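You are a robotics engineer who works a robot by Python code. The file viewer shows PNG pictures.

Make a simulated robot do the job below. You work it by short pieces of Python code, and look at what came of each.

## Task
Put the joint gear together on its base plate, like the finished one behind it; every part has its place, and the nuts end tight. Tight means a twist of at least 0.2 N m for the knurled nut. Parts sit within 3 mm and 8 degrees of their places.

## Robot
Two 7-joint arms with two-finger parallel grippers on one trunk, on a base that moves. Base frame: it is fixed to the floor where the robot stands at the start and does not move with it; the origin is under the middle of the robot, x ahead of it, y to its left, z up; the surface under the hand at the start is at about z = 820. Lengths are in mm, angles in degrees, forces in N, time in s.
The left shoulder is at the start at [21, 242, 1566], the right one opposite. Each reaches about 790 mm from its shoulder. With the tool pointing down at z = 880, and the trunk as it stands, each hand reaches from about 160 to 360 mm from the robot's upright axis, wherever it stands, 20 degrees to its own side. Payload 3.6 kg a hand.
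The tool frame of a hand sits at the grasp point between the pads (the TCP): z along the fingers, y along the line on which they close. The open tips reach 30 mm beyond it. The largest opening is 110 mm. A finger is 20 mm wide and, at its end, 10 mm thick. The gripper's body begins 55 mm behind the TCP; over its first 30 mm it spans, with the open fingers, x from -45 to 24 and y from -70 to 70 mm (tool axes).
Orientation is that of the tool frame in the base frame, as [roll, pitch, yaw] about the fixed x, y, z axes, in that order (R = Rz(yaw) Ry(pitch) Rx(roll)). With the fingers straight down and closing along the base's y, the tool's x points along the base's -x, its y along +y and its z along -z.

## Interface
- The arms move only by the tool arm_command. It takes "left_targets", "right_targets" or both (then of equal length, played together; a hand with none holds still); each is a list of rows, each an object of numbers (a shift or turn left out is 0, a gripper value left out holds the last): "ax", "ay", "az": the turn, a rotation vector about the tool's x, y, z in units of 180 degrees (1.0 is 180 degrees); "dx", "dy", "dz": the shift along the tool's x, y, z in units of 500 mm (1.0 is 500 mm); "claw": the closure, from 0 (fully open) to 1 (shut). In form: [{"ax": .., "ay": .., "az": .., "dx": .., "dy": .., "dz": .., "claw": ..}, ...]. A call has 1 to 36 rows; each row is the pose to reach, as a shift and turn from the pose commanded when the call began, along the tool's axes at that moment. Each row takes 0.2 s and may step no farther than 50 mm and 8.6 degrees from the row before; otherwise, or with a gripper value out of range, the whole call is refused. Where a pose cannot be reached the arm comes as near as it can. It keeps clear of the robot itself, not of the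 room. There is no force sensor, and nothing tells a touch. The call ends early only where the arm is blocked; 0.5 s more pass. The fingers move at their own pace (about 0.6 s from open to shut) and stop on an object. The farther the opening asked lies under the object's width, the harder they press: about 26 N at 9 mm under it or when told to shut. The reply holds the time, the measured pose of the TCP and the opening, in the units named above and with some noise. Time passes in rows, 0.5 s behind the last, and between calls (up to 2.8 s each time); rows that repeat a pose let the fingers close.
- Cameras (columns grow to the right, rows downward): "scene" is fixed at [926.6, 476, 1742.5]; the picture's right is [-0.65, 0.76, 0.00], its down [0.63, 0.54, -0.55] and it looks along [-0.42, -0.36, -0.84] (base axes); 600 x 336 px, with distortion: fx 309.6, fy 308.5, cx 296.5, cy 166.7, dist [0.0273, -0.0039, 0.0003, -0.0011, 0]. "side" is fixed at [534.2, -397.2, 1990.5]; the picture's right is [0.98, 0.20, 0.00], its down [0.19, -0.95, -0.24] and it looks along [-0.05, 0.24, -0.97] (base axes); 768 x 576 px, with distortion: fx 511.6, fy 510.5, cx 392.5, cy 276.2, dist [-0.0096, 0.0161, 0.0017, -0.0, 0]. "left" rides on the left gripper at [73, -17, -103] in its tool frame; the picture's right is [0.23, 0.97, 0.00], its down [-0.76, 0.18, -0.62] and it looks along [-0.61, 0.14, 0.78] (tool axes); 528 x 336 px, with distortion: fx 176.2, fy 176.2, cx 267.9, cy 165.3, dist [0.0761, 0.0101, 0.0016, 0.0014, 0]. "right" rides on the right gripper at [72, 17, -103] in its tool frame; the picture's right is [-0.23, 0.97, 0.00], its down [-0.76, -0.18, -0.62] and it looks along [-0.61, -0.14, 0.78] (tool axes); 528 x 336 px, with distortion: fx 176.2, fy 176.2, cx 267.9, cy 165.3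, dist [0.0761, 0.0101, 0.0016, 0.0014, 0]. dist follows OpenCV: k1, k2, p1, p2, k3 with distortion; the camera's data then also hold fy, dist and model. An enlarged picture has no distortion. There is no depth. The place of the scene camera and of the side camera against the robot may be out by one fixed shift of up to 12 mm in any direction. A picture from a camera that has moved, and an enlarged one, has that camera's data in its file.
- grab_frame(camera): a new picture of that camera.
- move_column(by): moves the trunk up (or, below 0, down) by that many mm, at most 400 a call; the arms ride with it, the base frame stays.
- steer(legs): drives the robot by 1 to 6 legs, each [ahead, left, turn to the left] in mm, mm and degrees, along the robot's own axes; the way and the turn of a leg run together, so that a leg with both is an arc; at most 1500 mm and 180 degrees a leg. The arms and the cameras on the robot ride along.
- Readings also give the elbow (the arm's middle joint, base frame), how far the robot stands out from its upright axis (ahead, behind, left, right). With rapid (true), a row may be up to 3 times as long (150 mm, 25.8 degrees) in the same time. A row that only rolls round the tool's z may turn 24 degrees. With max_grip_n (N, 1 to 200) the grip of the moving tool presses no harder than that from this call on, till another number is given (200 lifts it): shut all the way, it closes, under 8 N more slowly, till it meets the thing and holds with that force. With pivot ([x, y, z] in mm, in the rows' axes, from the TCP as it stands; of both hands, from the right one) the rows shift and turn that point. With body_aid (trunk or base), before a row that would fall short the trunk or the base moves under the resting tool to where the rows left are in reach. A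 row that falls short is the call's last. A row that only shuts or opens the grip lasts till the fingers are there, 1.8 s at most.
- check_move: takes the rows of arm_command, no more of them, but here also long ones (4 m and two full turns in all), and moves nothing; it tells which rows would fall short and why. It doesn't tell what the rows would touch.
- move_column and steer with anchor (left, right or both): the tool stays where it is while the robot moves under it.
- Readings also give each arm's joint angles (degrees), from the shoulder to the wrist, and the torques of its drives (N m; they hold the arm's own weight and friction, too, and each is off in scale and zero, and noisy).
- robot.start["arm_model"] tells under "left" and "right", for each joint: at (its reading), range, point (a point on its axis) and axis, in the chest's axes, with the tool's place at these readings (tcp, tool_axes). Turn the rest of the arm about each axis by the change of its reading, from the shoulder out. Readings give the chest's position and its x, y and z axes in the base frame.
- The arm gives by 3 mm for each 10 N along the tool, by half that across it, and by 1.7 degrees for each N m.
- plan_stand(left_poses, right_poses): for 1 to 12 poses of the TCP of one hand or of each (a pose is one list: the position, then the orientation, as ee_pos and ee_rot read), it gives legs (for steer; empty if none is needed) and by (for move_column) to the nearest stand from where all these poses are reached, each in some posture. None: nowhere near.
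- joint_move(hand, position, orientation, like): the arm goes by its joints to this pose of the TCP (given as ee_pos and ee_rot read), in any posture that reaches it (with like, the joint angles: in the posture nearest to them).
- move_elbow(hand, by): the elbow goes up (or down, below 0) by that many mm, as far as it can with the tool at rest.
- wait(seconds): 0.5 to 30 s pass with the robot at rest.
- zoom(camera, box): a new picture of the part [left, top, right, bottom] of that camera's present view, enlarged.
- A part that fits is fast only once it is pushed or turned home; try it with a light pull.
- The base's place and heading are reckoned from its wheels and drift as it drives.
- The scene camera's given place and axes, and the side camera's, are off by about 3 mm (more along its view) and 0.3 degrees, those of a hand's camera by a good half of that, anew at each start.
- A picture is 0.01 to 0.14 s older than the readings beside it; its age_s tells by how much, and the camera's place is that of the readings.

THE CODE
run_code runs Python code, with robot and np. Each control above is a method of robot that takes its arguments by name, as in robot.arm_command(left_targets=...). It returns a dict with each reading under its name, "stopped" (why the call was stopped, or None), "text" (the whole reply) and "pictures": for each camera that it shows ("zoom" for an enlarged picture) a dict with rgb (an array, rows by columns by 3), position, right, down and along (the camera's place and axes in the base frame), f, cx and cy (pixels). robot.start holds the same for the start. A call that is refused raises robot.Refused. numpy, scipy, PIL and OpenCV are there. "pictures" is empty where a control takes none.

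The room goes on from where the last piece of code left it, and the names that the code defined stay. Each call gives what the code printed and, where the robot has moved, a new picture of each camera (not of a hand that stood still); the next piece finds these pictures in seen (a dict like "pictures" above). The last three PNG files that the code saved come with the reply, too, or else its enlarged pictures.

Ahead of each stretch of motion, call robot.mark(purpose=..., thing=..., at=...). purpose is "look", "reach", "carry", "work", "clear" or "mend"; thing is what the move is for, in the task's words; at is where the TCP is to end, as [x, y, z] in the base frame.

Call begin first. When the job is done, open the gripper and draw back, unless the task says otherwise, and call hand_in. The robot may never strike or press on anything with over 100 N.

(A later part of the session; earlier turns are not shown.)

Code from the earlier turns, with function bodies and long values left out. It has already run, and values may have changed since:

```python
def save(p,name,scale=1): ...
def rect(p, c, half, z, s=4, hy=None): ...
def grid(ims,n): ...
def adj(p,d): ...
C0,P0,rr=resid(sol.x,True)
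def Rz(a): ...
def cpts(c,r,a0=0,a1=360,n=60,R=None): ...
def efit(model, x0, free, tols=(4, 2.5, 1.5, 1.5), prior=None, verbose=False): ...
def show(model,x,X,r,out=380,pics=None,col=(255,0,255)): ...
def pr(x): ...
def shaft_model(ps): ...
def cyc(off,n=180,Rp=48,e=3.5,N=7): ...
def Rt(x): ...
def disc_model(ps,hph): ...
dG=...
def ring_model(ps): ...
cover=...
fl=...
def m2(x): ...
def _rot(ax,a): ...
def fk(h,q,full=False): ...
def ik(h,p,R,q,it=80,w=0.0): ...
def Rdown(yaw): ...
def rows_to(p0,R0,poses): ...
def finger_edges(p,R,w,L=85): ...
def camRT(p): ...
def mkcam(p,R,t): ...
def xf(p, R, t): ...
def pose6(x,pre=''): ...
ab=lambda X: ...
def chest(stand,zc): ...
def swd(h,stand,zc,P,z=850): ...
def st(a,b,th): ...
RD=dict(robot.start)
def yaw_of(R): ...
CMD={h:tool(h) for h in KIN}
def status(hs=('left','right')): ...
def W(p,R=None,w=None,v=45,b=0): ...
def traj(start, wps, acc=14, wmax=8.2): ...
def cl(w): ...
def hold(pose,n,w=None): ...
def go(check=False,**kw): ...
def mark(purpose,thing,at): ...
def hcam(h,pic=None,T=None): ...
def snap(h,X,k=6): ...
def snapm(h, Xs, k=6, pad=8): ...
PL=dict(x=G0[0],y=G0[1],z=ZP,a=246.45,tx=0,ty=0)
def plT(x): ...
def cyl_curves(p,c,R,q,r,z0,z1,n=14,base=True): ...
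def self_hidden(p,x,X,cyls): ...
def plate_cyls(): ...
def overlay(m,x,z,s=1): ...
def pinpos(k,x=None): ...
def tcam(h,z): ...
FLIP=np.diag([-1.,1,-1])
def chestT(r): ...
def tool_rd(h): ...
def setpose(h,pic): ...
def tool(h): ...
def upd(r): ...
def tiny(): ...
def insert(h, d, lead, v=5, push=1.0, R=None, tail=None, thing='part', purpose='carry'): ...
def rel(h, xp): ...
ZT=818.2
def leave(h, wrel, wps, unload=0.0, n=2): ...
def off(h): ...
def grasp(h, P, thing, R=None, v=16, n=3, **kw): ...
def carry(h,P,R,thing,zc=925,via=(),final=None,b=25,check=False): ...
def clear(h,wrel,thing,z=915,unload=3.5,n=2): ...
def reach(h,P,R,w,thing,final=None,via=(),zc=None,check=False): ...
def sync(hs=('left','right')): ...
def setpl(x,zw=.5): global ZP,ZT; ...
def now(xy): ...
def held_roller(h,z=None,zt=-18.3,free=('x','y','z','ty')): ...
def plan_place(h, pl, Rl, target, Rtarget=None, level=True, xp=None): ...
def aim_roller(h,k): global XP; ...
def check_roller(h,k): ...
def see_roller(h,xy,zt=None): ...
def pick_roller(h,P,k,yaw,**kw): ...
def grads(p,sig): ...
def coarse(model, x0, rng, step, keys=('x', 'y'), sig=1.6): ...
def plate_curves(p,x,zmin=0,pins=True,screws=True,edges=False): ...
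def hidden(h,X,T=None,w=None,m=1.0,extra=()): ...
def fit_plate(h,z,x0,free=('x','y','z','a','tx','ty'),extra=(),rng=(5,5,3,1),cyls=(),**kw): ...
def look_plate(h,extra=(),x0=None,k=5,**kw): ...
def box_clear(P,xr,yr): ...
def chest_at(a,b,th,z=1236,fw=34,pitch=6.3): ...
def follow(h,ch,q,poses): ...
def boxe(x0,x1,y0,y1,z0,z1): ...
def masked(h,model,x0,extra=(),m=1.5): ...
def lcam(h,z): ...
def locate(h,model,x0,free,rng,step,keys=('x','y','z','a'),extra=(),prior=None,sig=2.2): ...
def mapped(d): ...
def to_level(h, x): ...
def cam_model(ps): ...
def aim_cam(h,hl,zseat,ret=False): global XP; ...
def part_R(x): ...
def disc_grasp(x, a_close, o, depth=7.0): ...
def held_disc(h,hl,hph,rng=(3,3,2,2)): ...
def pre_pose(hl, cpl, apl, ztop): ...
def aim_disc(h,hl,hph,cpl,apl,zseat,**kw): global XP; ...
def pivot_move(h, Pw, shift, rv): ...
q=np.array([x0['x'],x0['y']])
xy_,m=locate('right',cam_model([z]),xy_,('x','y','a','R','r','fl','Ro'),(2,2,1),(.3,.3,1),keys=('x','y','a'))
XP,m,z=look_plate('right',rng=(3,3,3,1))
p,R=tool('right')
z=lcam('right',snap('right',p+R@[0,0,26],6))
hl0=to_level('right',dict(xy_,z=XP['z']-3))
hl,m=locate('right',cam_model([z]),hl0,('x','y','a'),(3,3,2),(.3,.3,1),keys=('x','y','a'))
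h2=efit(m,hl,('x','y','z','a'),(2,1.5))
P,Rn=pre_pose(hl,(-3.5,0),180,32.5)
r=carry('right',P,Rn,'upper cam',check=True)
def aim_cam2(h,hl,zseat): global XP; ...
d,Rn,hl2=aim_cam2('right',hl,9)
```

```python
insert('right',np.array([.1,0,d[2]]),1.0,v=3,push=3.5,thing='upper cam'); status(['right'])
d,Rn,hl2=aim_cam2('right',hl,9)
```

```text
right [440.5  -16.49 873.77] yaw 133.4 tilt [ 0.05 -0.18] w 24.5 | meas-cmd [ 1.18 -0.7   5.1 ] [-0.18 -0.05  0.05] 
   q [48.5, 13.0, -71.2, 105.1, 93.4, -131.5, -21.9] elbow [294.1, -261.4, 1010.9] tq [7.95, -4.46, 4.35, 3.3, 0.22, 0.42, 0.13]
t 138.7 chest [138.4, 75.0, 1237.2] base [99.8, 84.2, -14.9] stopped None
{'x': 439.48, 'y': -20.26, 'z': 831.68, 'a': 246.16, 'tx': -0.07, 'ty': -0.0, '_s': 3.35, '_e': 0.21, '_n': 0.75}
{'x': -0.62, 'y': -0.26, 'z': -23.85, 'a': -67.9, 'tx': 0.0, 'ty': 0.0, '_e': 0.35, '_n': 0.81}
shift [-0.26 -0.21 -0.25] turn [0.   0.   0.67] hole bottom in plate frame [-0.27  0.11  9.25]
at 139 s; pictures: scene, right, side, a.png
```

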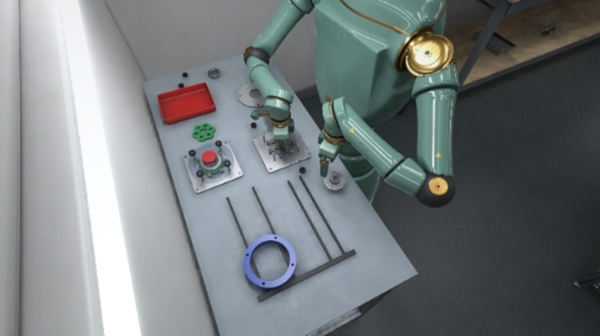

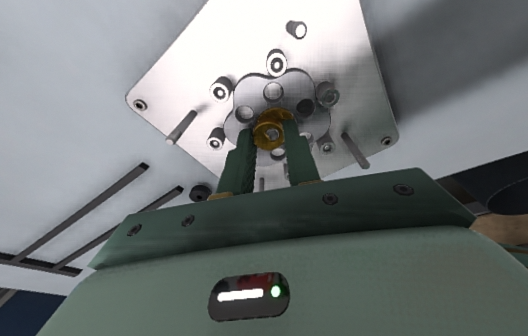

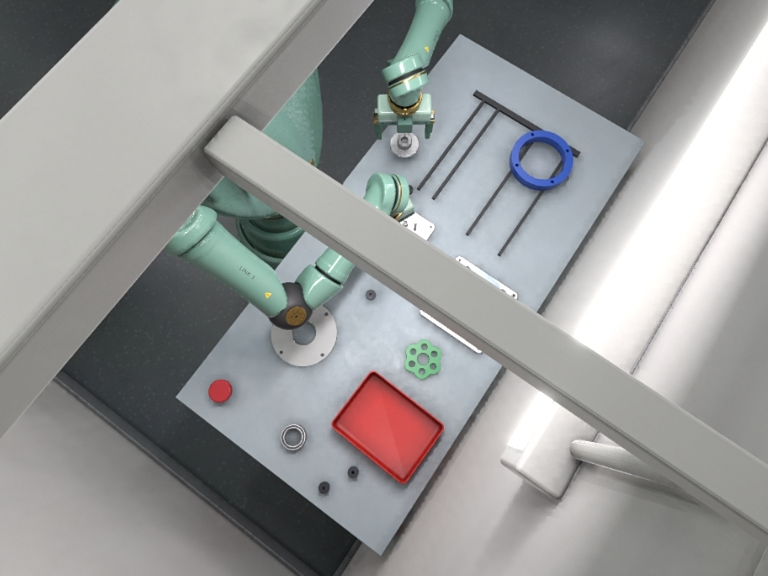

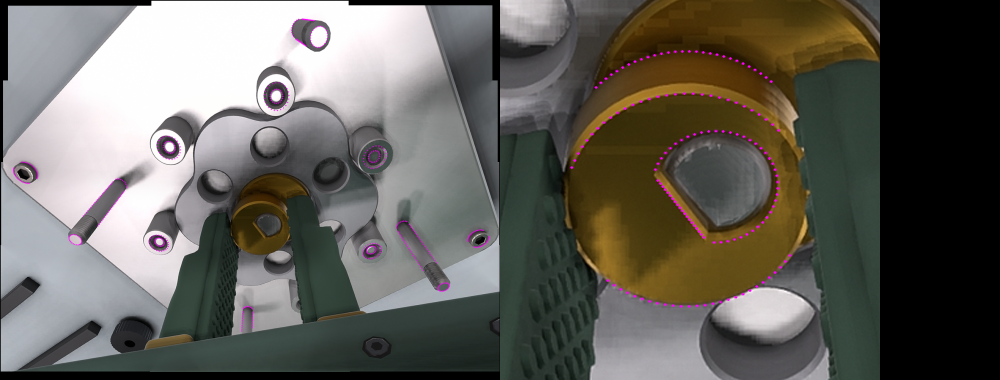

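```python
setpl(XP,.3); PL.update(x=439.3,y=-20.6,a=246.17)
clear('right',36,'upper cam',z=925)
x0=mapped(dG); x0.update(Rh=27.5,dh=0,tx=0,ty=0,off=7.67,rh=7.63,r=14.0,z=ZT+9)
g,Rg=disc_grasp(x0,270,-13); print(g,yaw_of(Rg))
P=g+[0,0,26]
r=reach('right',P,Rg,100,'green disc',zc=925,check=True); assert 'every row' in r['text']
reach('right',P,Rg,100,'green disc',zc=925,final=g); status(['right'])
z=snapm('right',cpts([x0['x'],x0['y'],x0['z']],48,n=12),k=5)
xd,m=locate('right',disc_model([z],0),x0,('x','y','z','a','tx','ty','off','r','rh'),(5,5,2,2),(.5,.5,1,1)); pr(x0); pr(xd)
save(overlay(m,xd,z,600/z['rgb'].shape[1]),'a.png')
```

```text
[ 576.12 -307.28  850.9 ] 94.70528088030221
12 rows: every row is in reach
right [ 576.02 -308.25  876.72] yaw 94.8 tilt [-0.23 -0.19] w 99.5 | meas-cmd [-0.1  -0.96 -0.19] [-0.19  0.23  0.07] 
   q [56.0, 27.7, -47.7, 69.3, 88.7, -115.7, -44.3] elbow [287.4, -345.5, 1064.4] tq [15.43, 0.67, 6.39, 4.84, 0.09, -0.01, 0.18]
t 143.1 chest [139.1, 73.5, 1234.8] base [99.8, 84.3, -14.9] stopped None
{'x': 575.05, 'y': -294.33, 'z': 827.9, 'a': -85.29, 'off': 7.67, 'r': 14.0, 'Rh': 27.5, 'rh': 7.63, 'dh': 0.0, 'tx': 0.0, 'ty': 0.0}
{'x': 575.59, 'y': -293.71, 'z': 828.15, 'a': -85.34, 'off': 7.66, 'r': 14.01, 'Rh': 27.5, 'rh': 7.63, 'dh': 0.0, 'tx': 0.08, 'ty': -0.05, '_s': 2.77, '_e': 0.14, '_n': 0.98}
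at 143 s; pictures: scene, right, side, a.png
```

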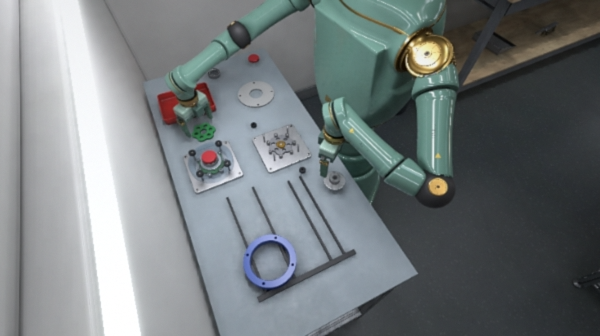

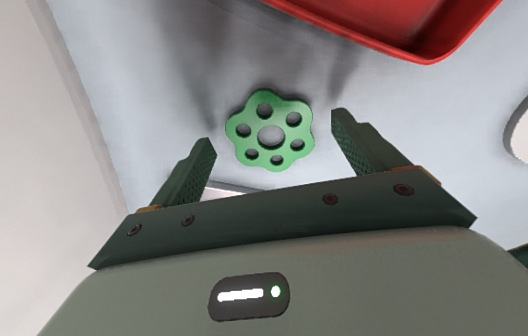

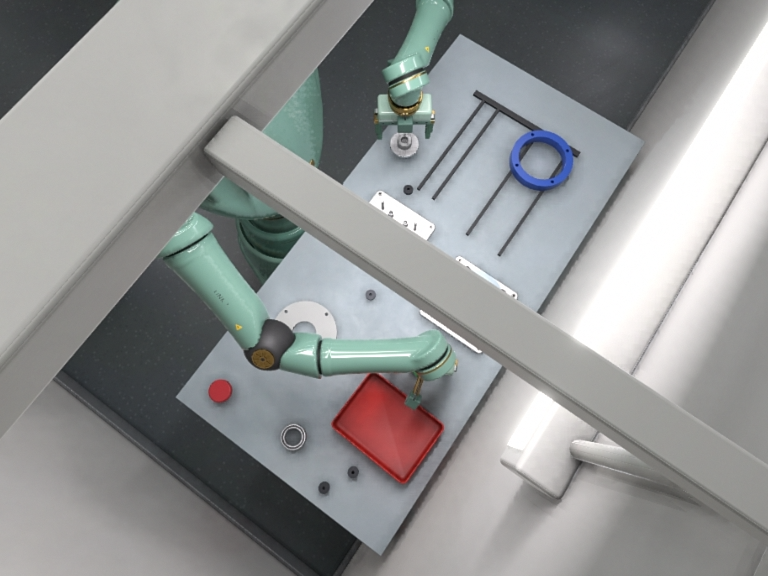

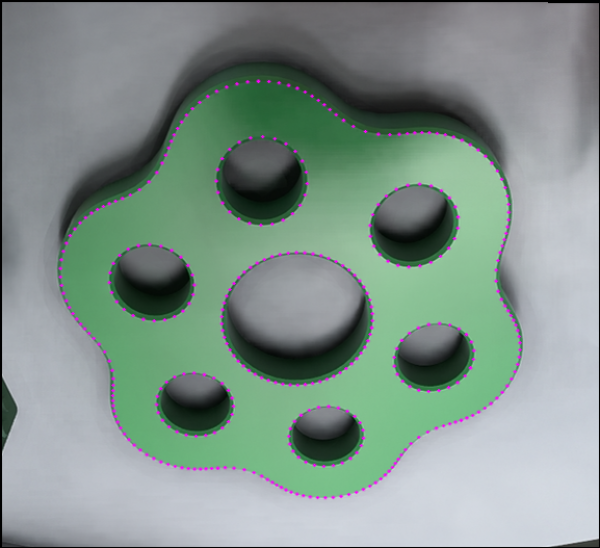

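```python
xd.update(tx=0,ty=0); g,Rg=disc_grasp(xd,270,-13,depth=7.2); Rc_=Rg@tool('right')[1].T@CMD['right'][1]
grasp('right',g,'green disc',R=Rc_); status(['right'])
assert 78<RD['right_gripper_width']<85
hl=to_level('right',xd); hl,m,z=held_disc('right',hl,0)
assert hl['_e']<.35 and abs(hl['x']-13)<1.6
P,Rn=pre_pose(hl,(-3.5,0),0,33.5); print(P,yaw_of(Rn))
r=carry('right',P,Rn,'green disc',zc=935,check=True); assert 'every row' in r['text']
carry('right',P,Rn,'green disc',zc=935,final=P-[0,0,15.5]); status(['right'])
d,Rn,hl=aim_disc('right',hl,0,(-3.5,0),0,9)
```

```text
grip 81.0 at [ 577.38 -305.74  850.47]
right [ 577.38 -305.74  850.47] yaw 94.3 tilt [0.11 0.03] w 81.0 | meas-cmd [ 0.64 -0.04 -0.67] [-0.15  0.12 -0.25] 
   q [54.5, 26.1, -47.9, 65.6, 84.4, -110.3, -48.3] elbow [288.6, -338.3, 1055.4] tq [15.41, 0.22, 6.52, 4.52, 0.15, 0.11, 0.12]
t 145.2 chest [139.0, 73.5, 1234.8] base [99.8, 84.3, -14.9] stopped None
{'x': 13.51, 'y': -0.03, 'z': -22.85, 'a': -179.4, 'tx': 0.13, 'ty': 0.02, '_e': 0.12, '_n': 0.93}
[435.05 -29.67 887.24] 65.5702983949521
13 rows: every row is in reach
right [434.71 -32.43 886.7 ] yaw 65.5 tilt [-0.16 -0.26] w 81.0 | meas-cmd [-0.34 -2.76 -0.54] [-0.22  0.28 -0.04] 
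   q [55.0, 17.3, -76.2, 109.0, 97.4, -126.7, 47.6] elbow [307.1, -288.5, 1036.0] tq [12.74, -3.55, 7.68, 5.18, 0.24, -0.02, 0.16]
t 148.3 chest [139.0, 73.4, 1235.1] base [99.8, 84.3, -14.9] stopped None
{'x': 13.58, 'y': -0.03, 'z': -22.78, 'a': -179.41, 'tx': 0.16, 'ty': 0.17, '_e': 0.18, '_n': 0.91}
{'x': 439.63, 'y': -20.67, 'z': 831.22, 'a': 246.14, 'tx': -0.04, 'ty': -0.01, '_s': 3.57, '_e': 0.17, '_n': 0.75}
shift [  0.6    2.59 -14.75] turn [ 0.32 -0.38  0.02] bottom in plate frame [-0.63  0.4  23.64]
at 148 s; pictures: scene, right, side, a.png
```

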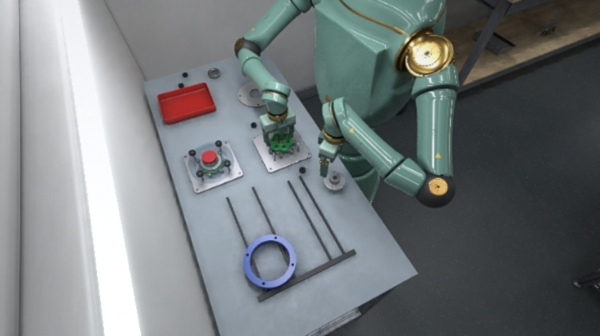

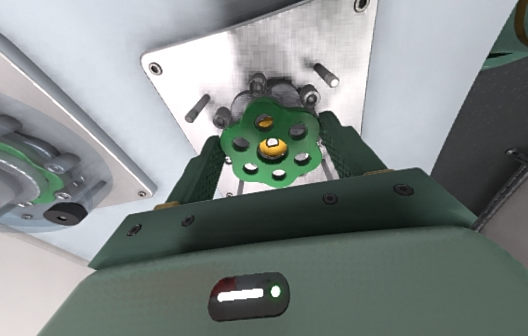

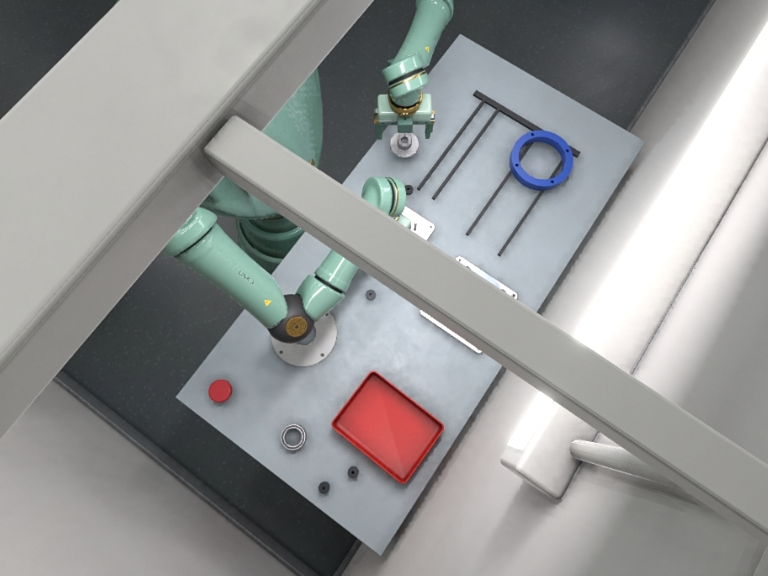

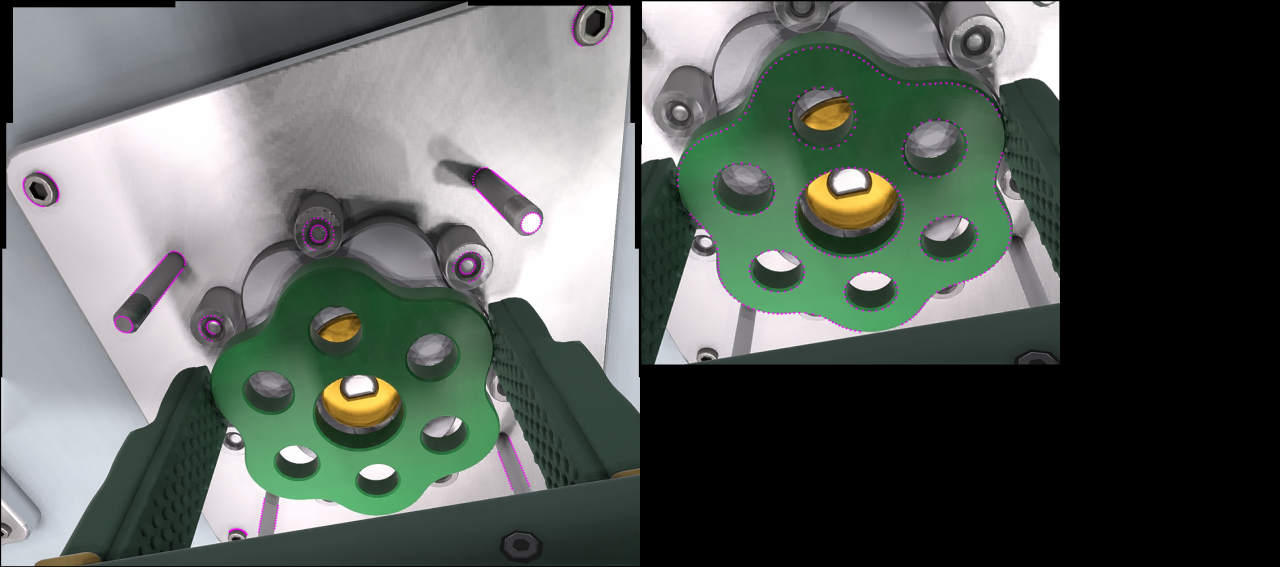

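```python
insert('right',np.array([.8*d[0],.85*d[1],d[2]+10.3]),3,v=4,push=0,R=Rn,thing='green disc'); status(['right'])
d,Rn,hl=aim_disc('right',hl,0,(-3.55,0),0,9)
```

```text
right [434.48 -28.13 882.94] yaw 65.6 tilt [0.51 0.42] w 81.0 | meas-cmd [-1.05 -0.66  0.15] [ 0.14 -0.    0.05] 
   q [54.0, 17.1, -76.0, 108.8, 95.4, -125.6, 46.6] elbow [304.3, -288.5, 1034.6] tq [12.32, -4.55, 7.56, 5.23, 0.19, -0.08, 0.17]
t 149.2 chest [138.9, 73.4, 1235.1] base [99.8, 84.3, -14.9] stopped None
{'x': 13.61, 'y': -0.02, 'z': -22.82, 'a': -179.43, 'tx': 0.12, 'ty': 0.12, '_e': 0.16, '_n': 0.91}
{'x': 438.69, 'y': -19.46, 'z': 831.39, 'a': 246.27, 'tx': 0.04, 'ty': -0.02, '_s': 3.43, '_e': 0.18, '_n': 0.74}
shift [ -0.06  -0.51 -10.77] turn [-0.34  0.34  0.06] bottom in plate frame [-4.3  -0.05 19.88]
at 149 s; pictures: scene, right, side, a.png
```

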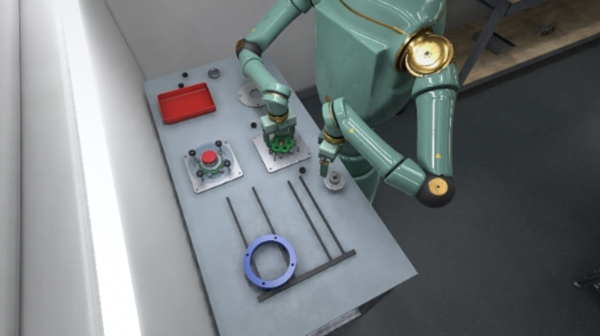

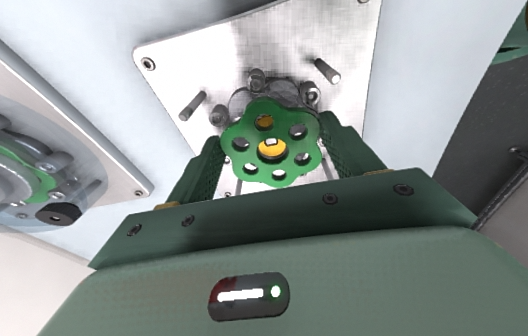

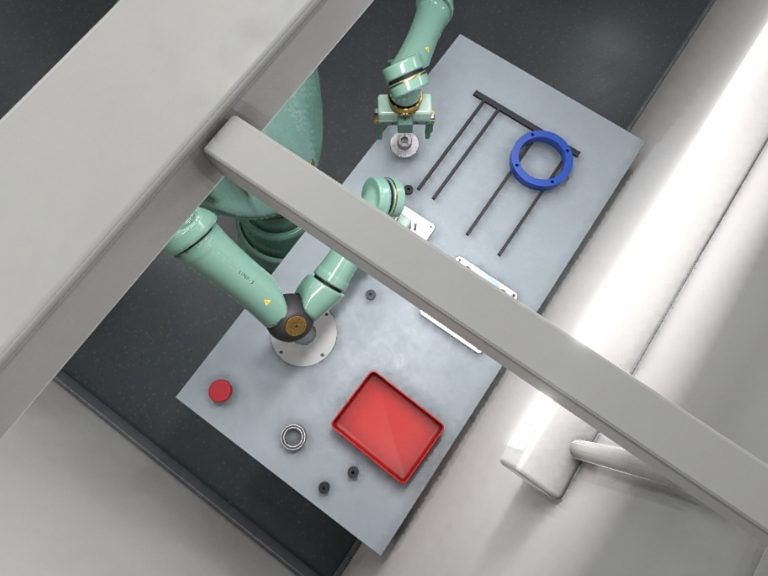

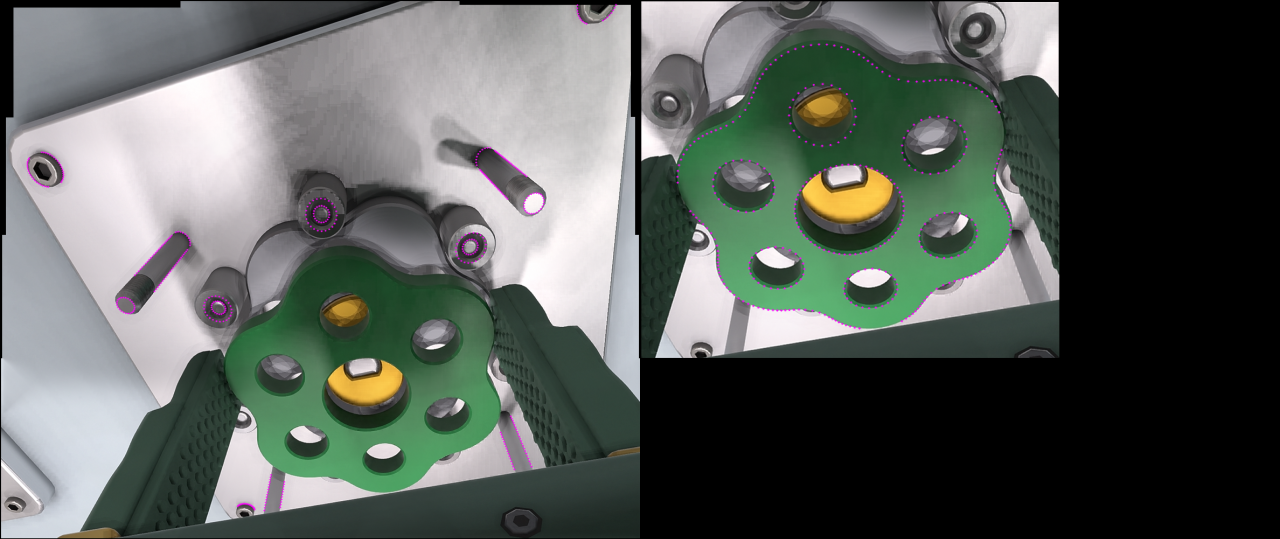

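```python
c,Rp=plT(XP); p,R=tool('right'); Pw=p+R@FLIP@np.array([hl['x'],hl['y'],hl['z']-9])
pn,Rn=pivot_move('right',Pw,Rp@[.25,0,0],np.array([-.12,.12,0]))
d=pn-CMD['right'][0]+[0,0,-5.9]
insert('right',d,.8,v=2,push=0,R=Rn,thing='green disc'); status(['right'])
d,Rn,hl=aim_disc('right',hl,0,(-3.55,0),0,9)
```

```text
right [435.32 -28.86 876.67] yaw 65.5 tilt [0.24 0.17] w 81.0 | meas-cmd [-0.18 -1.23 -0.27] [ 0.01  0.15 -0.07] 
   q [53.4, 16.9, -76.1, 108.0, 94.3, -125.1, 45.8] elbow [302.4, -282.9, 1030.5] tq [11.73, -5.22, 7.57, 5.18, 0.22, 0.25, 0.15]
t 150.4 chest [139.0, 73.3, 1235.1] base [99.8, 84.2, -14.9] stopped None
{'x': 13.58, 'y': -0.04, 'z': -22.79, 'a': -179.4, 'tx': 0.16, 'ty': 0.14, '_e': 0.17, '_n': 0.91}
{'x': 439.46, 'y': -20.24, 'z': 830.77, 'a': 246.16, 'tx': -0.01, 'ty': 0.06, '_s': 3.48, '_e': 0.15, '_n': 0.71}
shift [-0.13 -0.51 -5.14] turn [-0.11  0.06  0.04] bottom in plate frame [-4.13 -0.07 14.17]
at 150 s; pictures: scene, right, side, a.png
```

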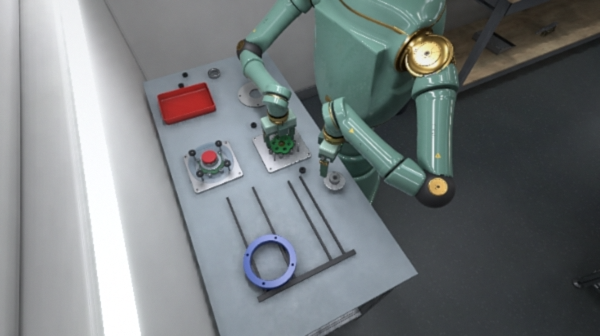

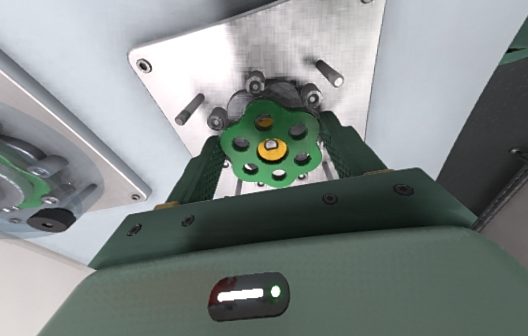

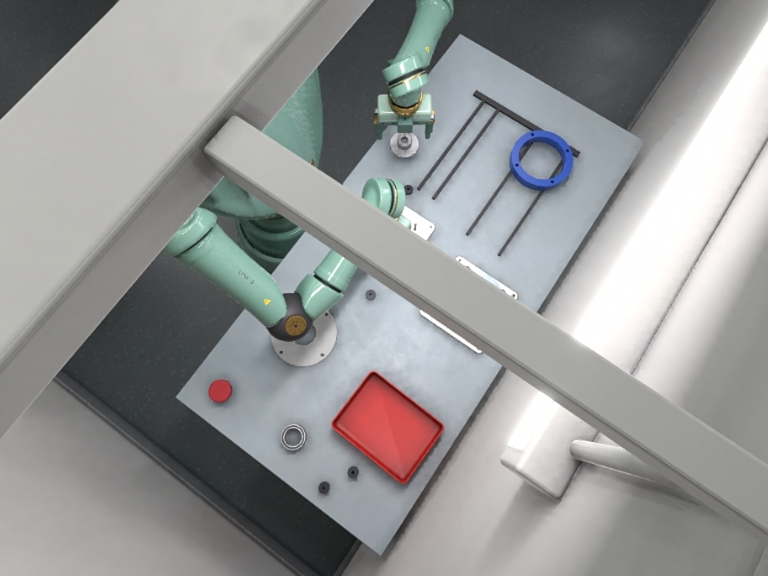

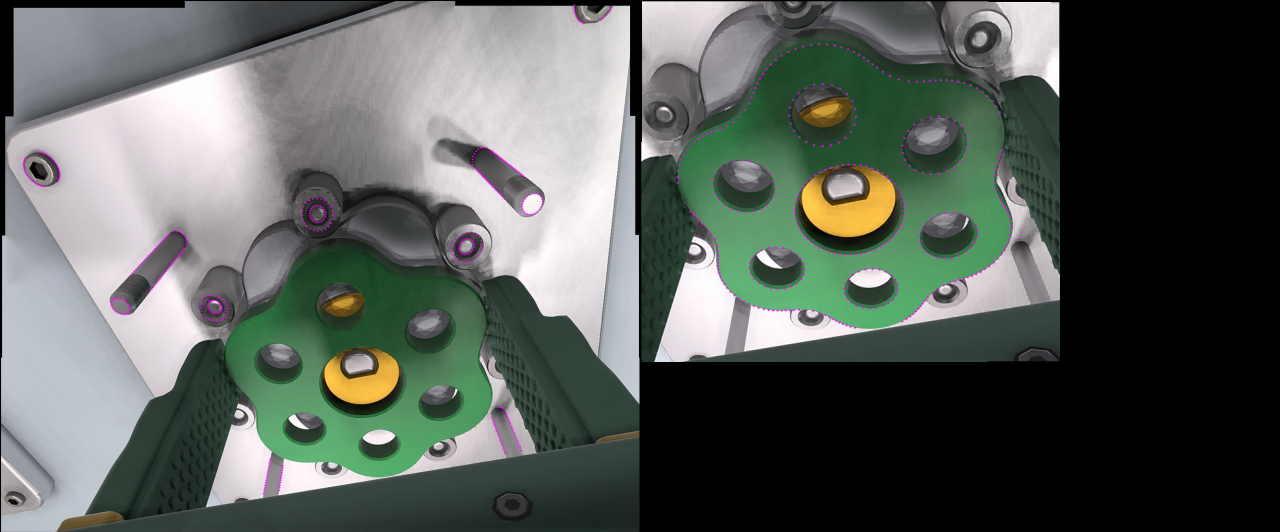

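```python
c,Rp=plT(XP)
insert('right',Rp@np.array([.5,0,-5.15]),3,v=2.5,push=3.0,thing='green disc'); status(['right'])
d,Rn,hl=aim_disc('right',hl,0,(-3.55,0),0,9)
ims=[]
for cam in ['side','scene','right']:
    im=rect(C0[cam],[fl['x'],fl['y']],48,819,4); ims.append(np.clip((im/255.)**.5*255,0,255).astype(np.uint8))
save(grid(ims,3),'b.png')
```

```text
right [436.1  -29.18 870.21] yaw 65.5 tilt [0.29 0.27] w 81.0 | meas-cmd [ 0.81 -1.09  1.42] [ 0.11  0.1  -0.06] 
   q [52.6, 17.1, -75.9, 107.5, 93.1, -124.3, 44.5] elbow [301.6, -283.9, 1029.2] tq [10.65, -4.26, 5.9, 4.77, 0.45, 0.01, 0.2]
t 151.2 chest [139.0, 73.7, 1235.2] base [99.8, 84.3, -14.9] stopped None
{'x': 13.59, 'y': -0.03, 'z': -22.83, 'a': -179.41, 'tx': 0.15, 'ty': 0.2, '_e': 0.16, '_n': 0.92}
{'x': 439.84, 'y': -19.83, 'z': 829.41, 'a': 246.15, 'tx': -0.01, 'ty': 0.01, '_s': 3.5, '_e': 0.15, '_n': 0.6}
shift [-0.56  0.18 -0.02] turn [-0.15  0.07  0.02] bottom in plate frame [-3.7   0.59  9.06]
at 151 s; pictures: scene, right, side, a.png, b.png
```

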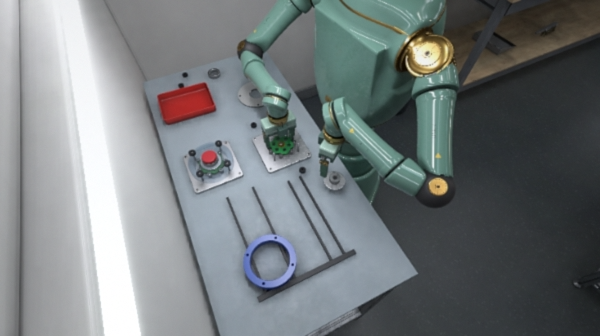

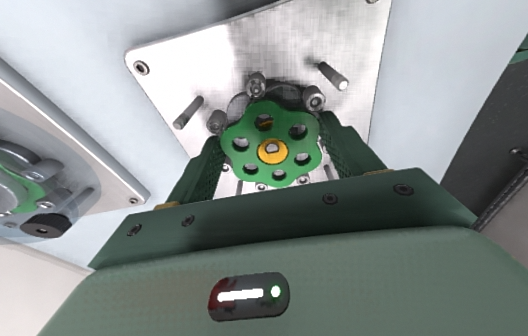

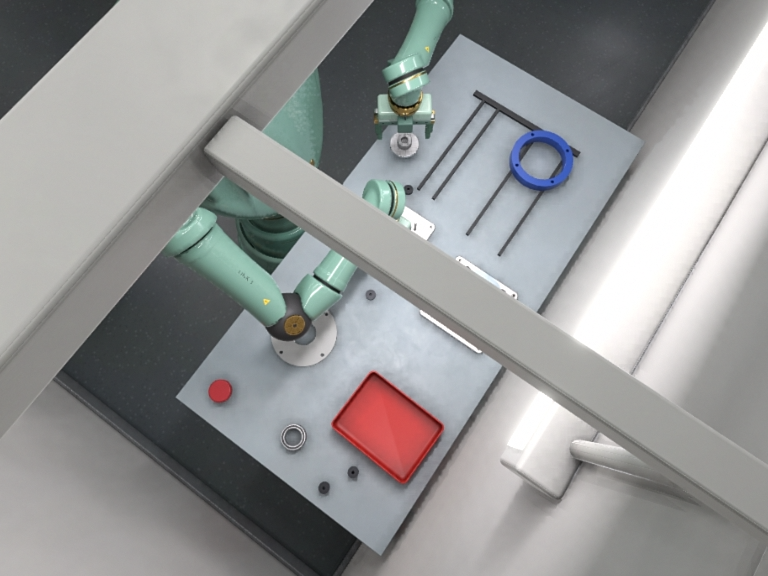

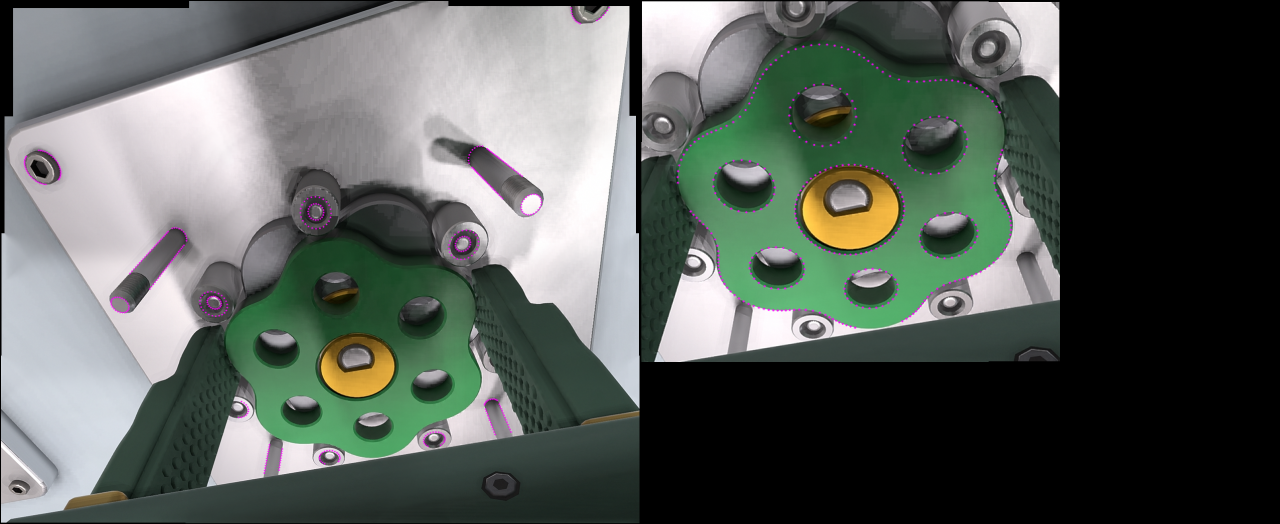

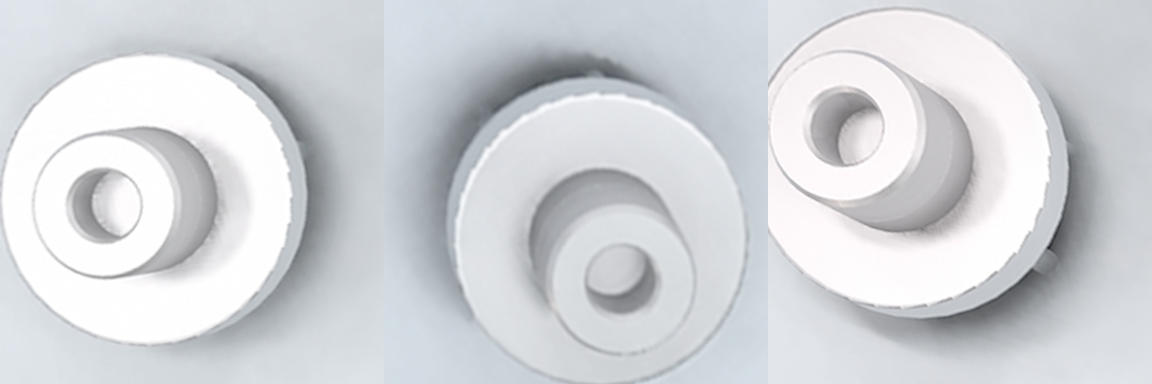

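```python
clear('right',91,'green disc',z=925,unload=2.5)
XP,m,z=look_plate('right'); pr(XP); c,Rp=plT(XP); zp=xf(z,Rp.T,-Rp.T@c)
x0=dict(hl); x0.update(x=-3.5,y=0,z=18,a=0,tx=0,ty=0)
xg=efit(disc_model([zp],0),x0,('x','y','z','a','tx','ty'),(5,3,2,1.5)); pr(xg)
save(rect(zp,[0,0],62,18,4),'a.png')
xc=mapped(cover); ac=xc['a']; g=np.array([xc['x'],xc['y'],ZT+32])+Rz(ac)@[50.1,0,0]; Rg=Rdown(ac+90); print(g,ac)
r=reach('right',g+[0,0,32],Rg,66,'cover',zc=925,check=True); assert 'every row' in r['text']
reach('right',g+[0,0,32],Rg,66,'cover',zc=925,final=g); status()
xf_=mapped(fl|{'z':840.5}); z=snap('right',[xf_['x'],xf_['y'],ZT+10],6); save(z,'b.png',2)
```

```text
{'x': 439.8, 'y': -20.59, 'z': 830.81, 'a': 246.18, 'tx': 0.05, 'ty': 0.02, '_s': 3.67, '_e': 0.16, '_n': 0.74}
{'x': -3.54, 'y': -0.06, 'z': 17.82, 'a': -0.09, 'off': 7.66, 'r': 14.01, 'Rh': 27.5, 'rh': 7.63, 'dh': 0.0, 'tx': 0.06, 'ty': 0.17, '_s': 2.33, '_e': 0.15, '_n': 0.97}
[ 328.69 -249.72  850.9 ] 52.31973017153183
14 rows: every row is in reach
left [435.39 193.08 956.03] yaw -77.8 tilt [0.08 0.36] w 98.3 | meas-cmd [0.24 1.   0.71] [ 0.02 -0.01 -0.02] 
   q [56.1, 50.9, -68.9, 140.5, 110.4, -126.6, 64.3] elbow [441.8, 477.4, 1100.9] tq [10.54, 2.85, 3.53, 3.44, -0.03, 0.2, 0.17]
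right [ 329.44 -250.84  883.64] yaw 142.4 tilt [-0.07  0.08] w 65.8 | meas-cmd [ 0.75 -1.12  0.74] [0.08 0.07 0.09] 
   q [24.3, 59.4, -45.1, 132.9, 91.4, -115.0, -60.5] elbow [106.1, -429.3, 1070.0] tq [7.09, 3.63, 6.24, 4.56, 0.17, -0.12, 0.2]
t 156.0 chest [139.3, 75.0, 1234.8] base [99.8, 84.3, -14.9] stopped None
at 156 s; pictures: scene, right, side, a.png, b.png
```

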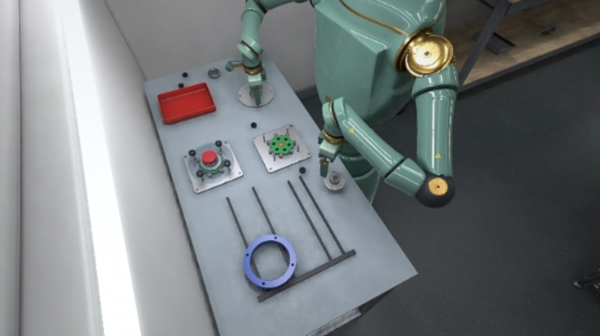

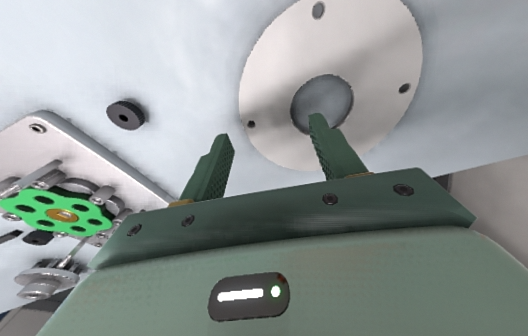

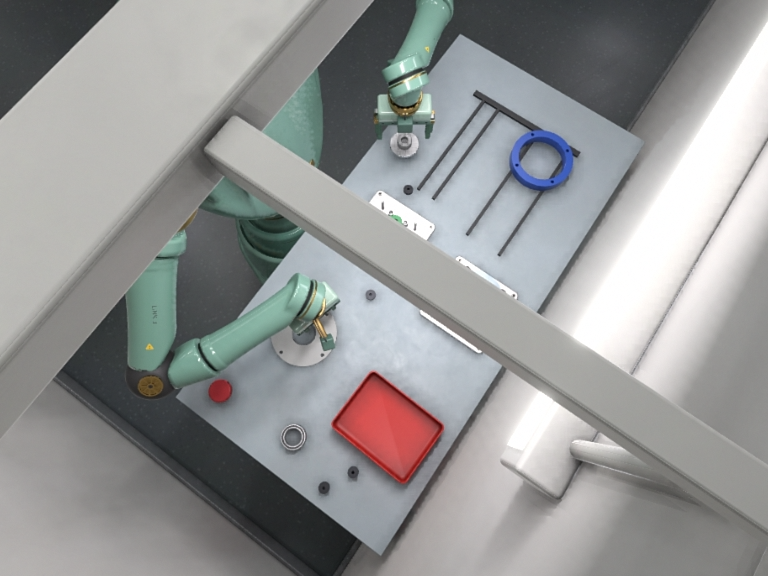

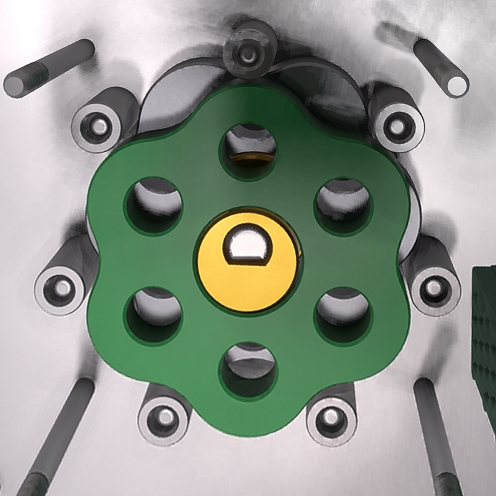

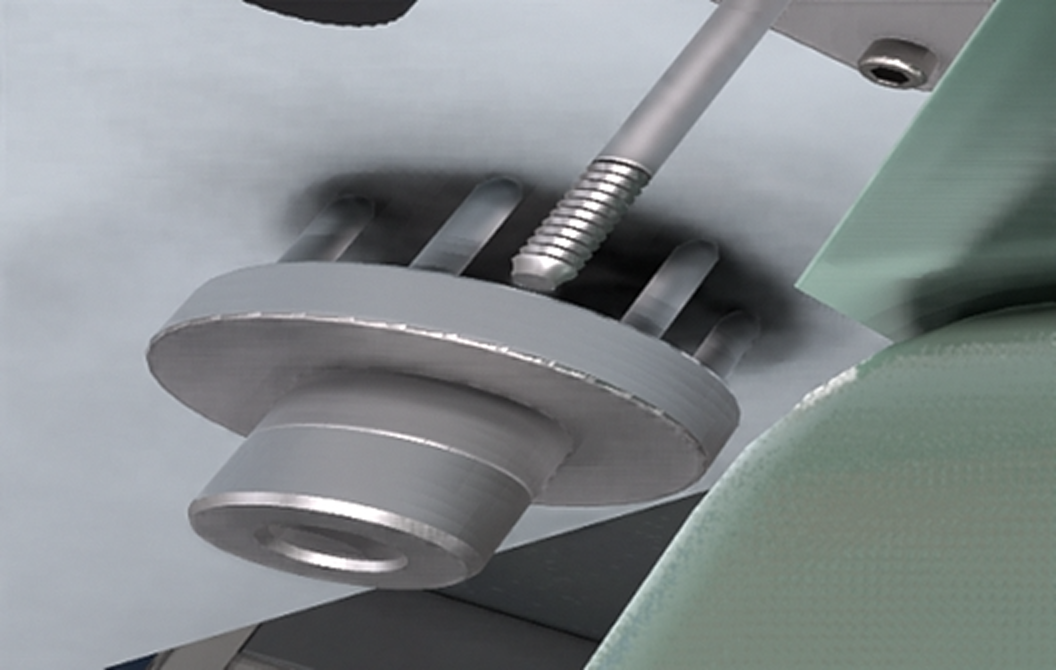

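```python
FD=dict(R=36.,hd=7.0,rh=17.5,hh=19.0,rp=3.0,lp=16.0,Rp=27.5,rh2=17.5,hs=9.0)
def flange_side(p):
    # origin: centre of the disc's top face
    def m(x):
        D=dict(FD); D.update({k:x[k] for k in FD if k in x}); c=np.array([x['x'],x['y'],x['z']]); R=Rt(x); up=R[:,2]; out=[]
        C=R.T@(p['position']-c); a=np.degrees(np.arctan2(C[1],C[0])); tanel=C[2]/np.hypot(C[0],C[1])
        out.append((p,cpts(c-up*(D['hd']-.4),D['R'],a-80,a+80,50,R)))
        out+=[(p,e) for e in cyl_curves(p,c,R,np.zeros(3),D['R'],-D['hd']+1,-1,8,base=False)]
        if 'top' in x:
            out+=[(p,e) for e in cyl_curves(p,c,R,np.zeros(3),D['rh'],D['hs']+1,D['hh']-1.5,8,base=False)]
            out.append((p,cpts(c+up*D['hh'],D['rh']-.7,a+105,a+255,30,R)))
            out.append((p,cpts(c+up*D['hs'],D['rh2'],a-60,a+60,30,R)))
            out.append((p,cpts(c,D['rh2'],a-60,a+60,30,R)))
        for k in range(6):
            q=Rz(x['a']+60*k)@[D['Rp'],0,0]; q0=Rz(x.get('a0',x['a'])+60*k)@[D['Rp'],0,0]; u=np.array([np.cos(np.radians(a)),np.sin(np.radians(a)),0])
            s=q0@u; l=np.cross(u,q0)[2]; depth=(np.sqrt(36**2-l*l)-s)*tanel+1
            if depth<D['lp']-5: out+=[(p,e) for e in cyl_curves(p,c,R,q,D['rp'],-D['hd']-D['lp']+2,-D['hd']-depth,14,base=False)]
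        return out
    return m
zf=z; x0=dict(x=xf_['x'],y=xf_['y'],z=ZT+23,a=-9.3,a0=-9.3,top=1,**FD)
m=flange_side(zf); x=coarse(m,x0,(6,6,3,4),(.5,.5,.5,1),('x','y','z','a')); pr({k:x[k] for k in'xyza'})
x=efit(m,x,('x','y','z','a','R','hd','rh','hh','rp','rh2','hs'),(4,3,2,1.5),prior=dict(z=.02)); pr(x); print(xf_['x'],xf_['y'])
FLA=x; save(overlay(m,x,zf,1) if 0 else show(m,x,[x['x'],x['y'],ZT+20],55,700)[0][130:600],'a.png')
```

```text
{'x': 434.9, 'y': 216.4, 'z': 841.4, 'a': -9.3}
{'x': 435.19, 'y': 218.5, 'z': 841.41, 'a': -9.36, 'a0': -9.3, 'top': 1.0, 'R': 36.06, 'hd': 7.89, 'rh': 18.03, 'hh': 18.21, 'rp': 3.01, 'lp': 16.0, 'Rp': 27.5, 'rh2': 17.38, 'hs': 8.16, '_s': 2.84, '_e': 0.26, '_n': 0.99}
434.4029044552081 216.40384351419442
at 156 s; pictures: a.png
```

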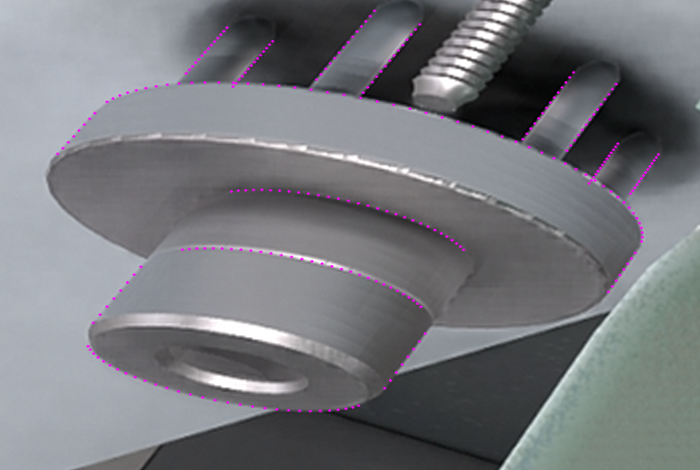

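```python
def flange_top(p):
    def m(x):
        c=np.array([x['x'],x['y'],x['z']]); R=Rt(x); up=R[:,2]
        return [(p,cpts(c+up*x['hh'],x['rt'],R=R,n=80)),(p,cpts(c+up*x['hh'],x['rs'],R=R,n=60)),(p,cpts(c,x['Rt'],R=R,n=120),0,mk)]
    mk=None
    def build(x):
        nonlocal mk
        c=np.array([x['x'],x['y'],x['z']]); Q=cpts(c,x['Rt'],n=120); C=p['position']; hid=np.zeros(120,bool)
        for zz in np.linspace(0,19,8):
            t=(c[2]+zz-C[2])/(Q[:,2]-C[2]); U=C+(Q-C)*t[:,None]; hid|=np.hypot(U[:,0]-c[0],U[:,1]-c[1])<19
        mk=(~hid)*1.
        return m
    return build
z=snapm('left',cpts([434.6,216.5,845],42,n=12),k=6)
x0=dict(x=434.6,y=216.5,z=ZT+23,hh=18.5,rt=16.8,rs=9.24,Rt=35.5,tx=0,ty=0)
xt,m=locate('left',flange_top(z)(x0),x0,('x','y','rt','rs','Rt'),(5,5),(.4,.4),keys=('x','y')); pr(xt)
XPl,m2,z2=look_plate('left',rng=(4,4,3,1)); pr(XPl)
print('plate angle by the left camera',XPl['a'],'tool yaw',yaw_of(tool('left')[1]))
g=np.array([xt['x'],xt['y'],xt['z']+33.5]); p=CMD['left'][0]; gc=g-off('left'); R=Rdown(yaw_of(CMD['left'][1]))
mark('reach','output flange',g)
T=traj(CMD['left'],[W([gc[0],gc[1],gc[2]+30],R,w=54,v=30,b=25),W(gc,R,v=14)],acc=9)+hold((gc,R),3,w=0)
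go(left=T); status(['left'])
p,R=tool('left'); z=lcam('left',snapm('left',cpts(p+[0,0,-28],42,n=12),k=5)); hl0=to_level('left',xt)
hl,m=locate('left',flange_top(z)(hl0),hl0,('x','y','z','tx','ty'),(3,3,2),(.4,.4,.5),keys=('x','y','z'),prior=dict(tx=.1,ty=.1)); pr(hl0); pr(hl)
save(overlay(m,hl,z,500/z['rgb'].shape[1]),'a.png')
```

```text
{'x': 435.71, 'y': 216.15, 'z': 841.9, 'hh': 18.5, 'rt': 16.92, 'rs': 9.34, 'Rt': 35.14, 'tx': 0.0, 'ty': 0.0, '_s': 3.84, '_e': 0.18, '_n': 1.0}
{'x': 440.23, 'y': -19.45, 'z': 832.11, 'a': 246.13, 'tx': 0.0, 'ty': -0.0, '_s': 3.86, '_e': 0.1, '_n': 0.79}
plate angle by the left camera 246.13333548529098 tool yaw -77.7572102397745
left [434.86 214.8  874.21] yaw -77.9 tilt [-0.04 -0.11] w 35.4 | meas-cmd [-0.61 -0.35 -0.49] [-0.11  0.04 -0.12] 
   q [39.1, 54.1, -66.7, 134.4, 87.7, -113.7, 46.6] elbow [395.2, 500.0, 1067.8] tq [8.61, 5.09, 2.92, 5.03, -0.06, 0.29, 0.17]
t 158.7 chest [139.3, 75.1, 1234.8] base [99.8, 84.3, -14.9] stopped None
{'x': -1.2, 'y': 1.15, 'z': -32.3, 'hh': 18.5, 'rt': 16.92, 'rs': 9.34, 'Rt': 35.14, 'tx': 0.07, 'ty': 0.1, '_s': 3.84, '_e': 0.18, '_n': 1.0, 'a': 77.85}
{'x': -0.74, 'y': 0.26, 'z': -31.57, 'hh': 18.5, 'rt': 16.92, 'rs': 9.34, 'Rt': 35.14, 'tx': 0.14, 'ty': 0.32, '_s': 3.0, '_e': 0.44, '_n': 0.73, 'a': 77.85}
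at 159 s; pictures: scene, left, side, a.png
```

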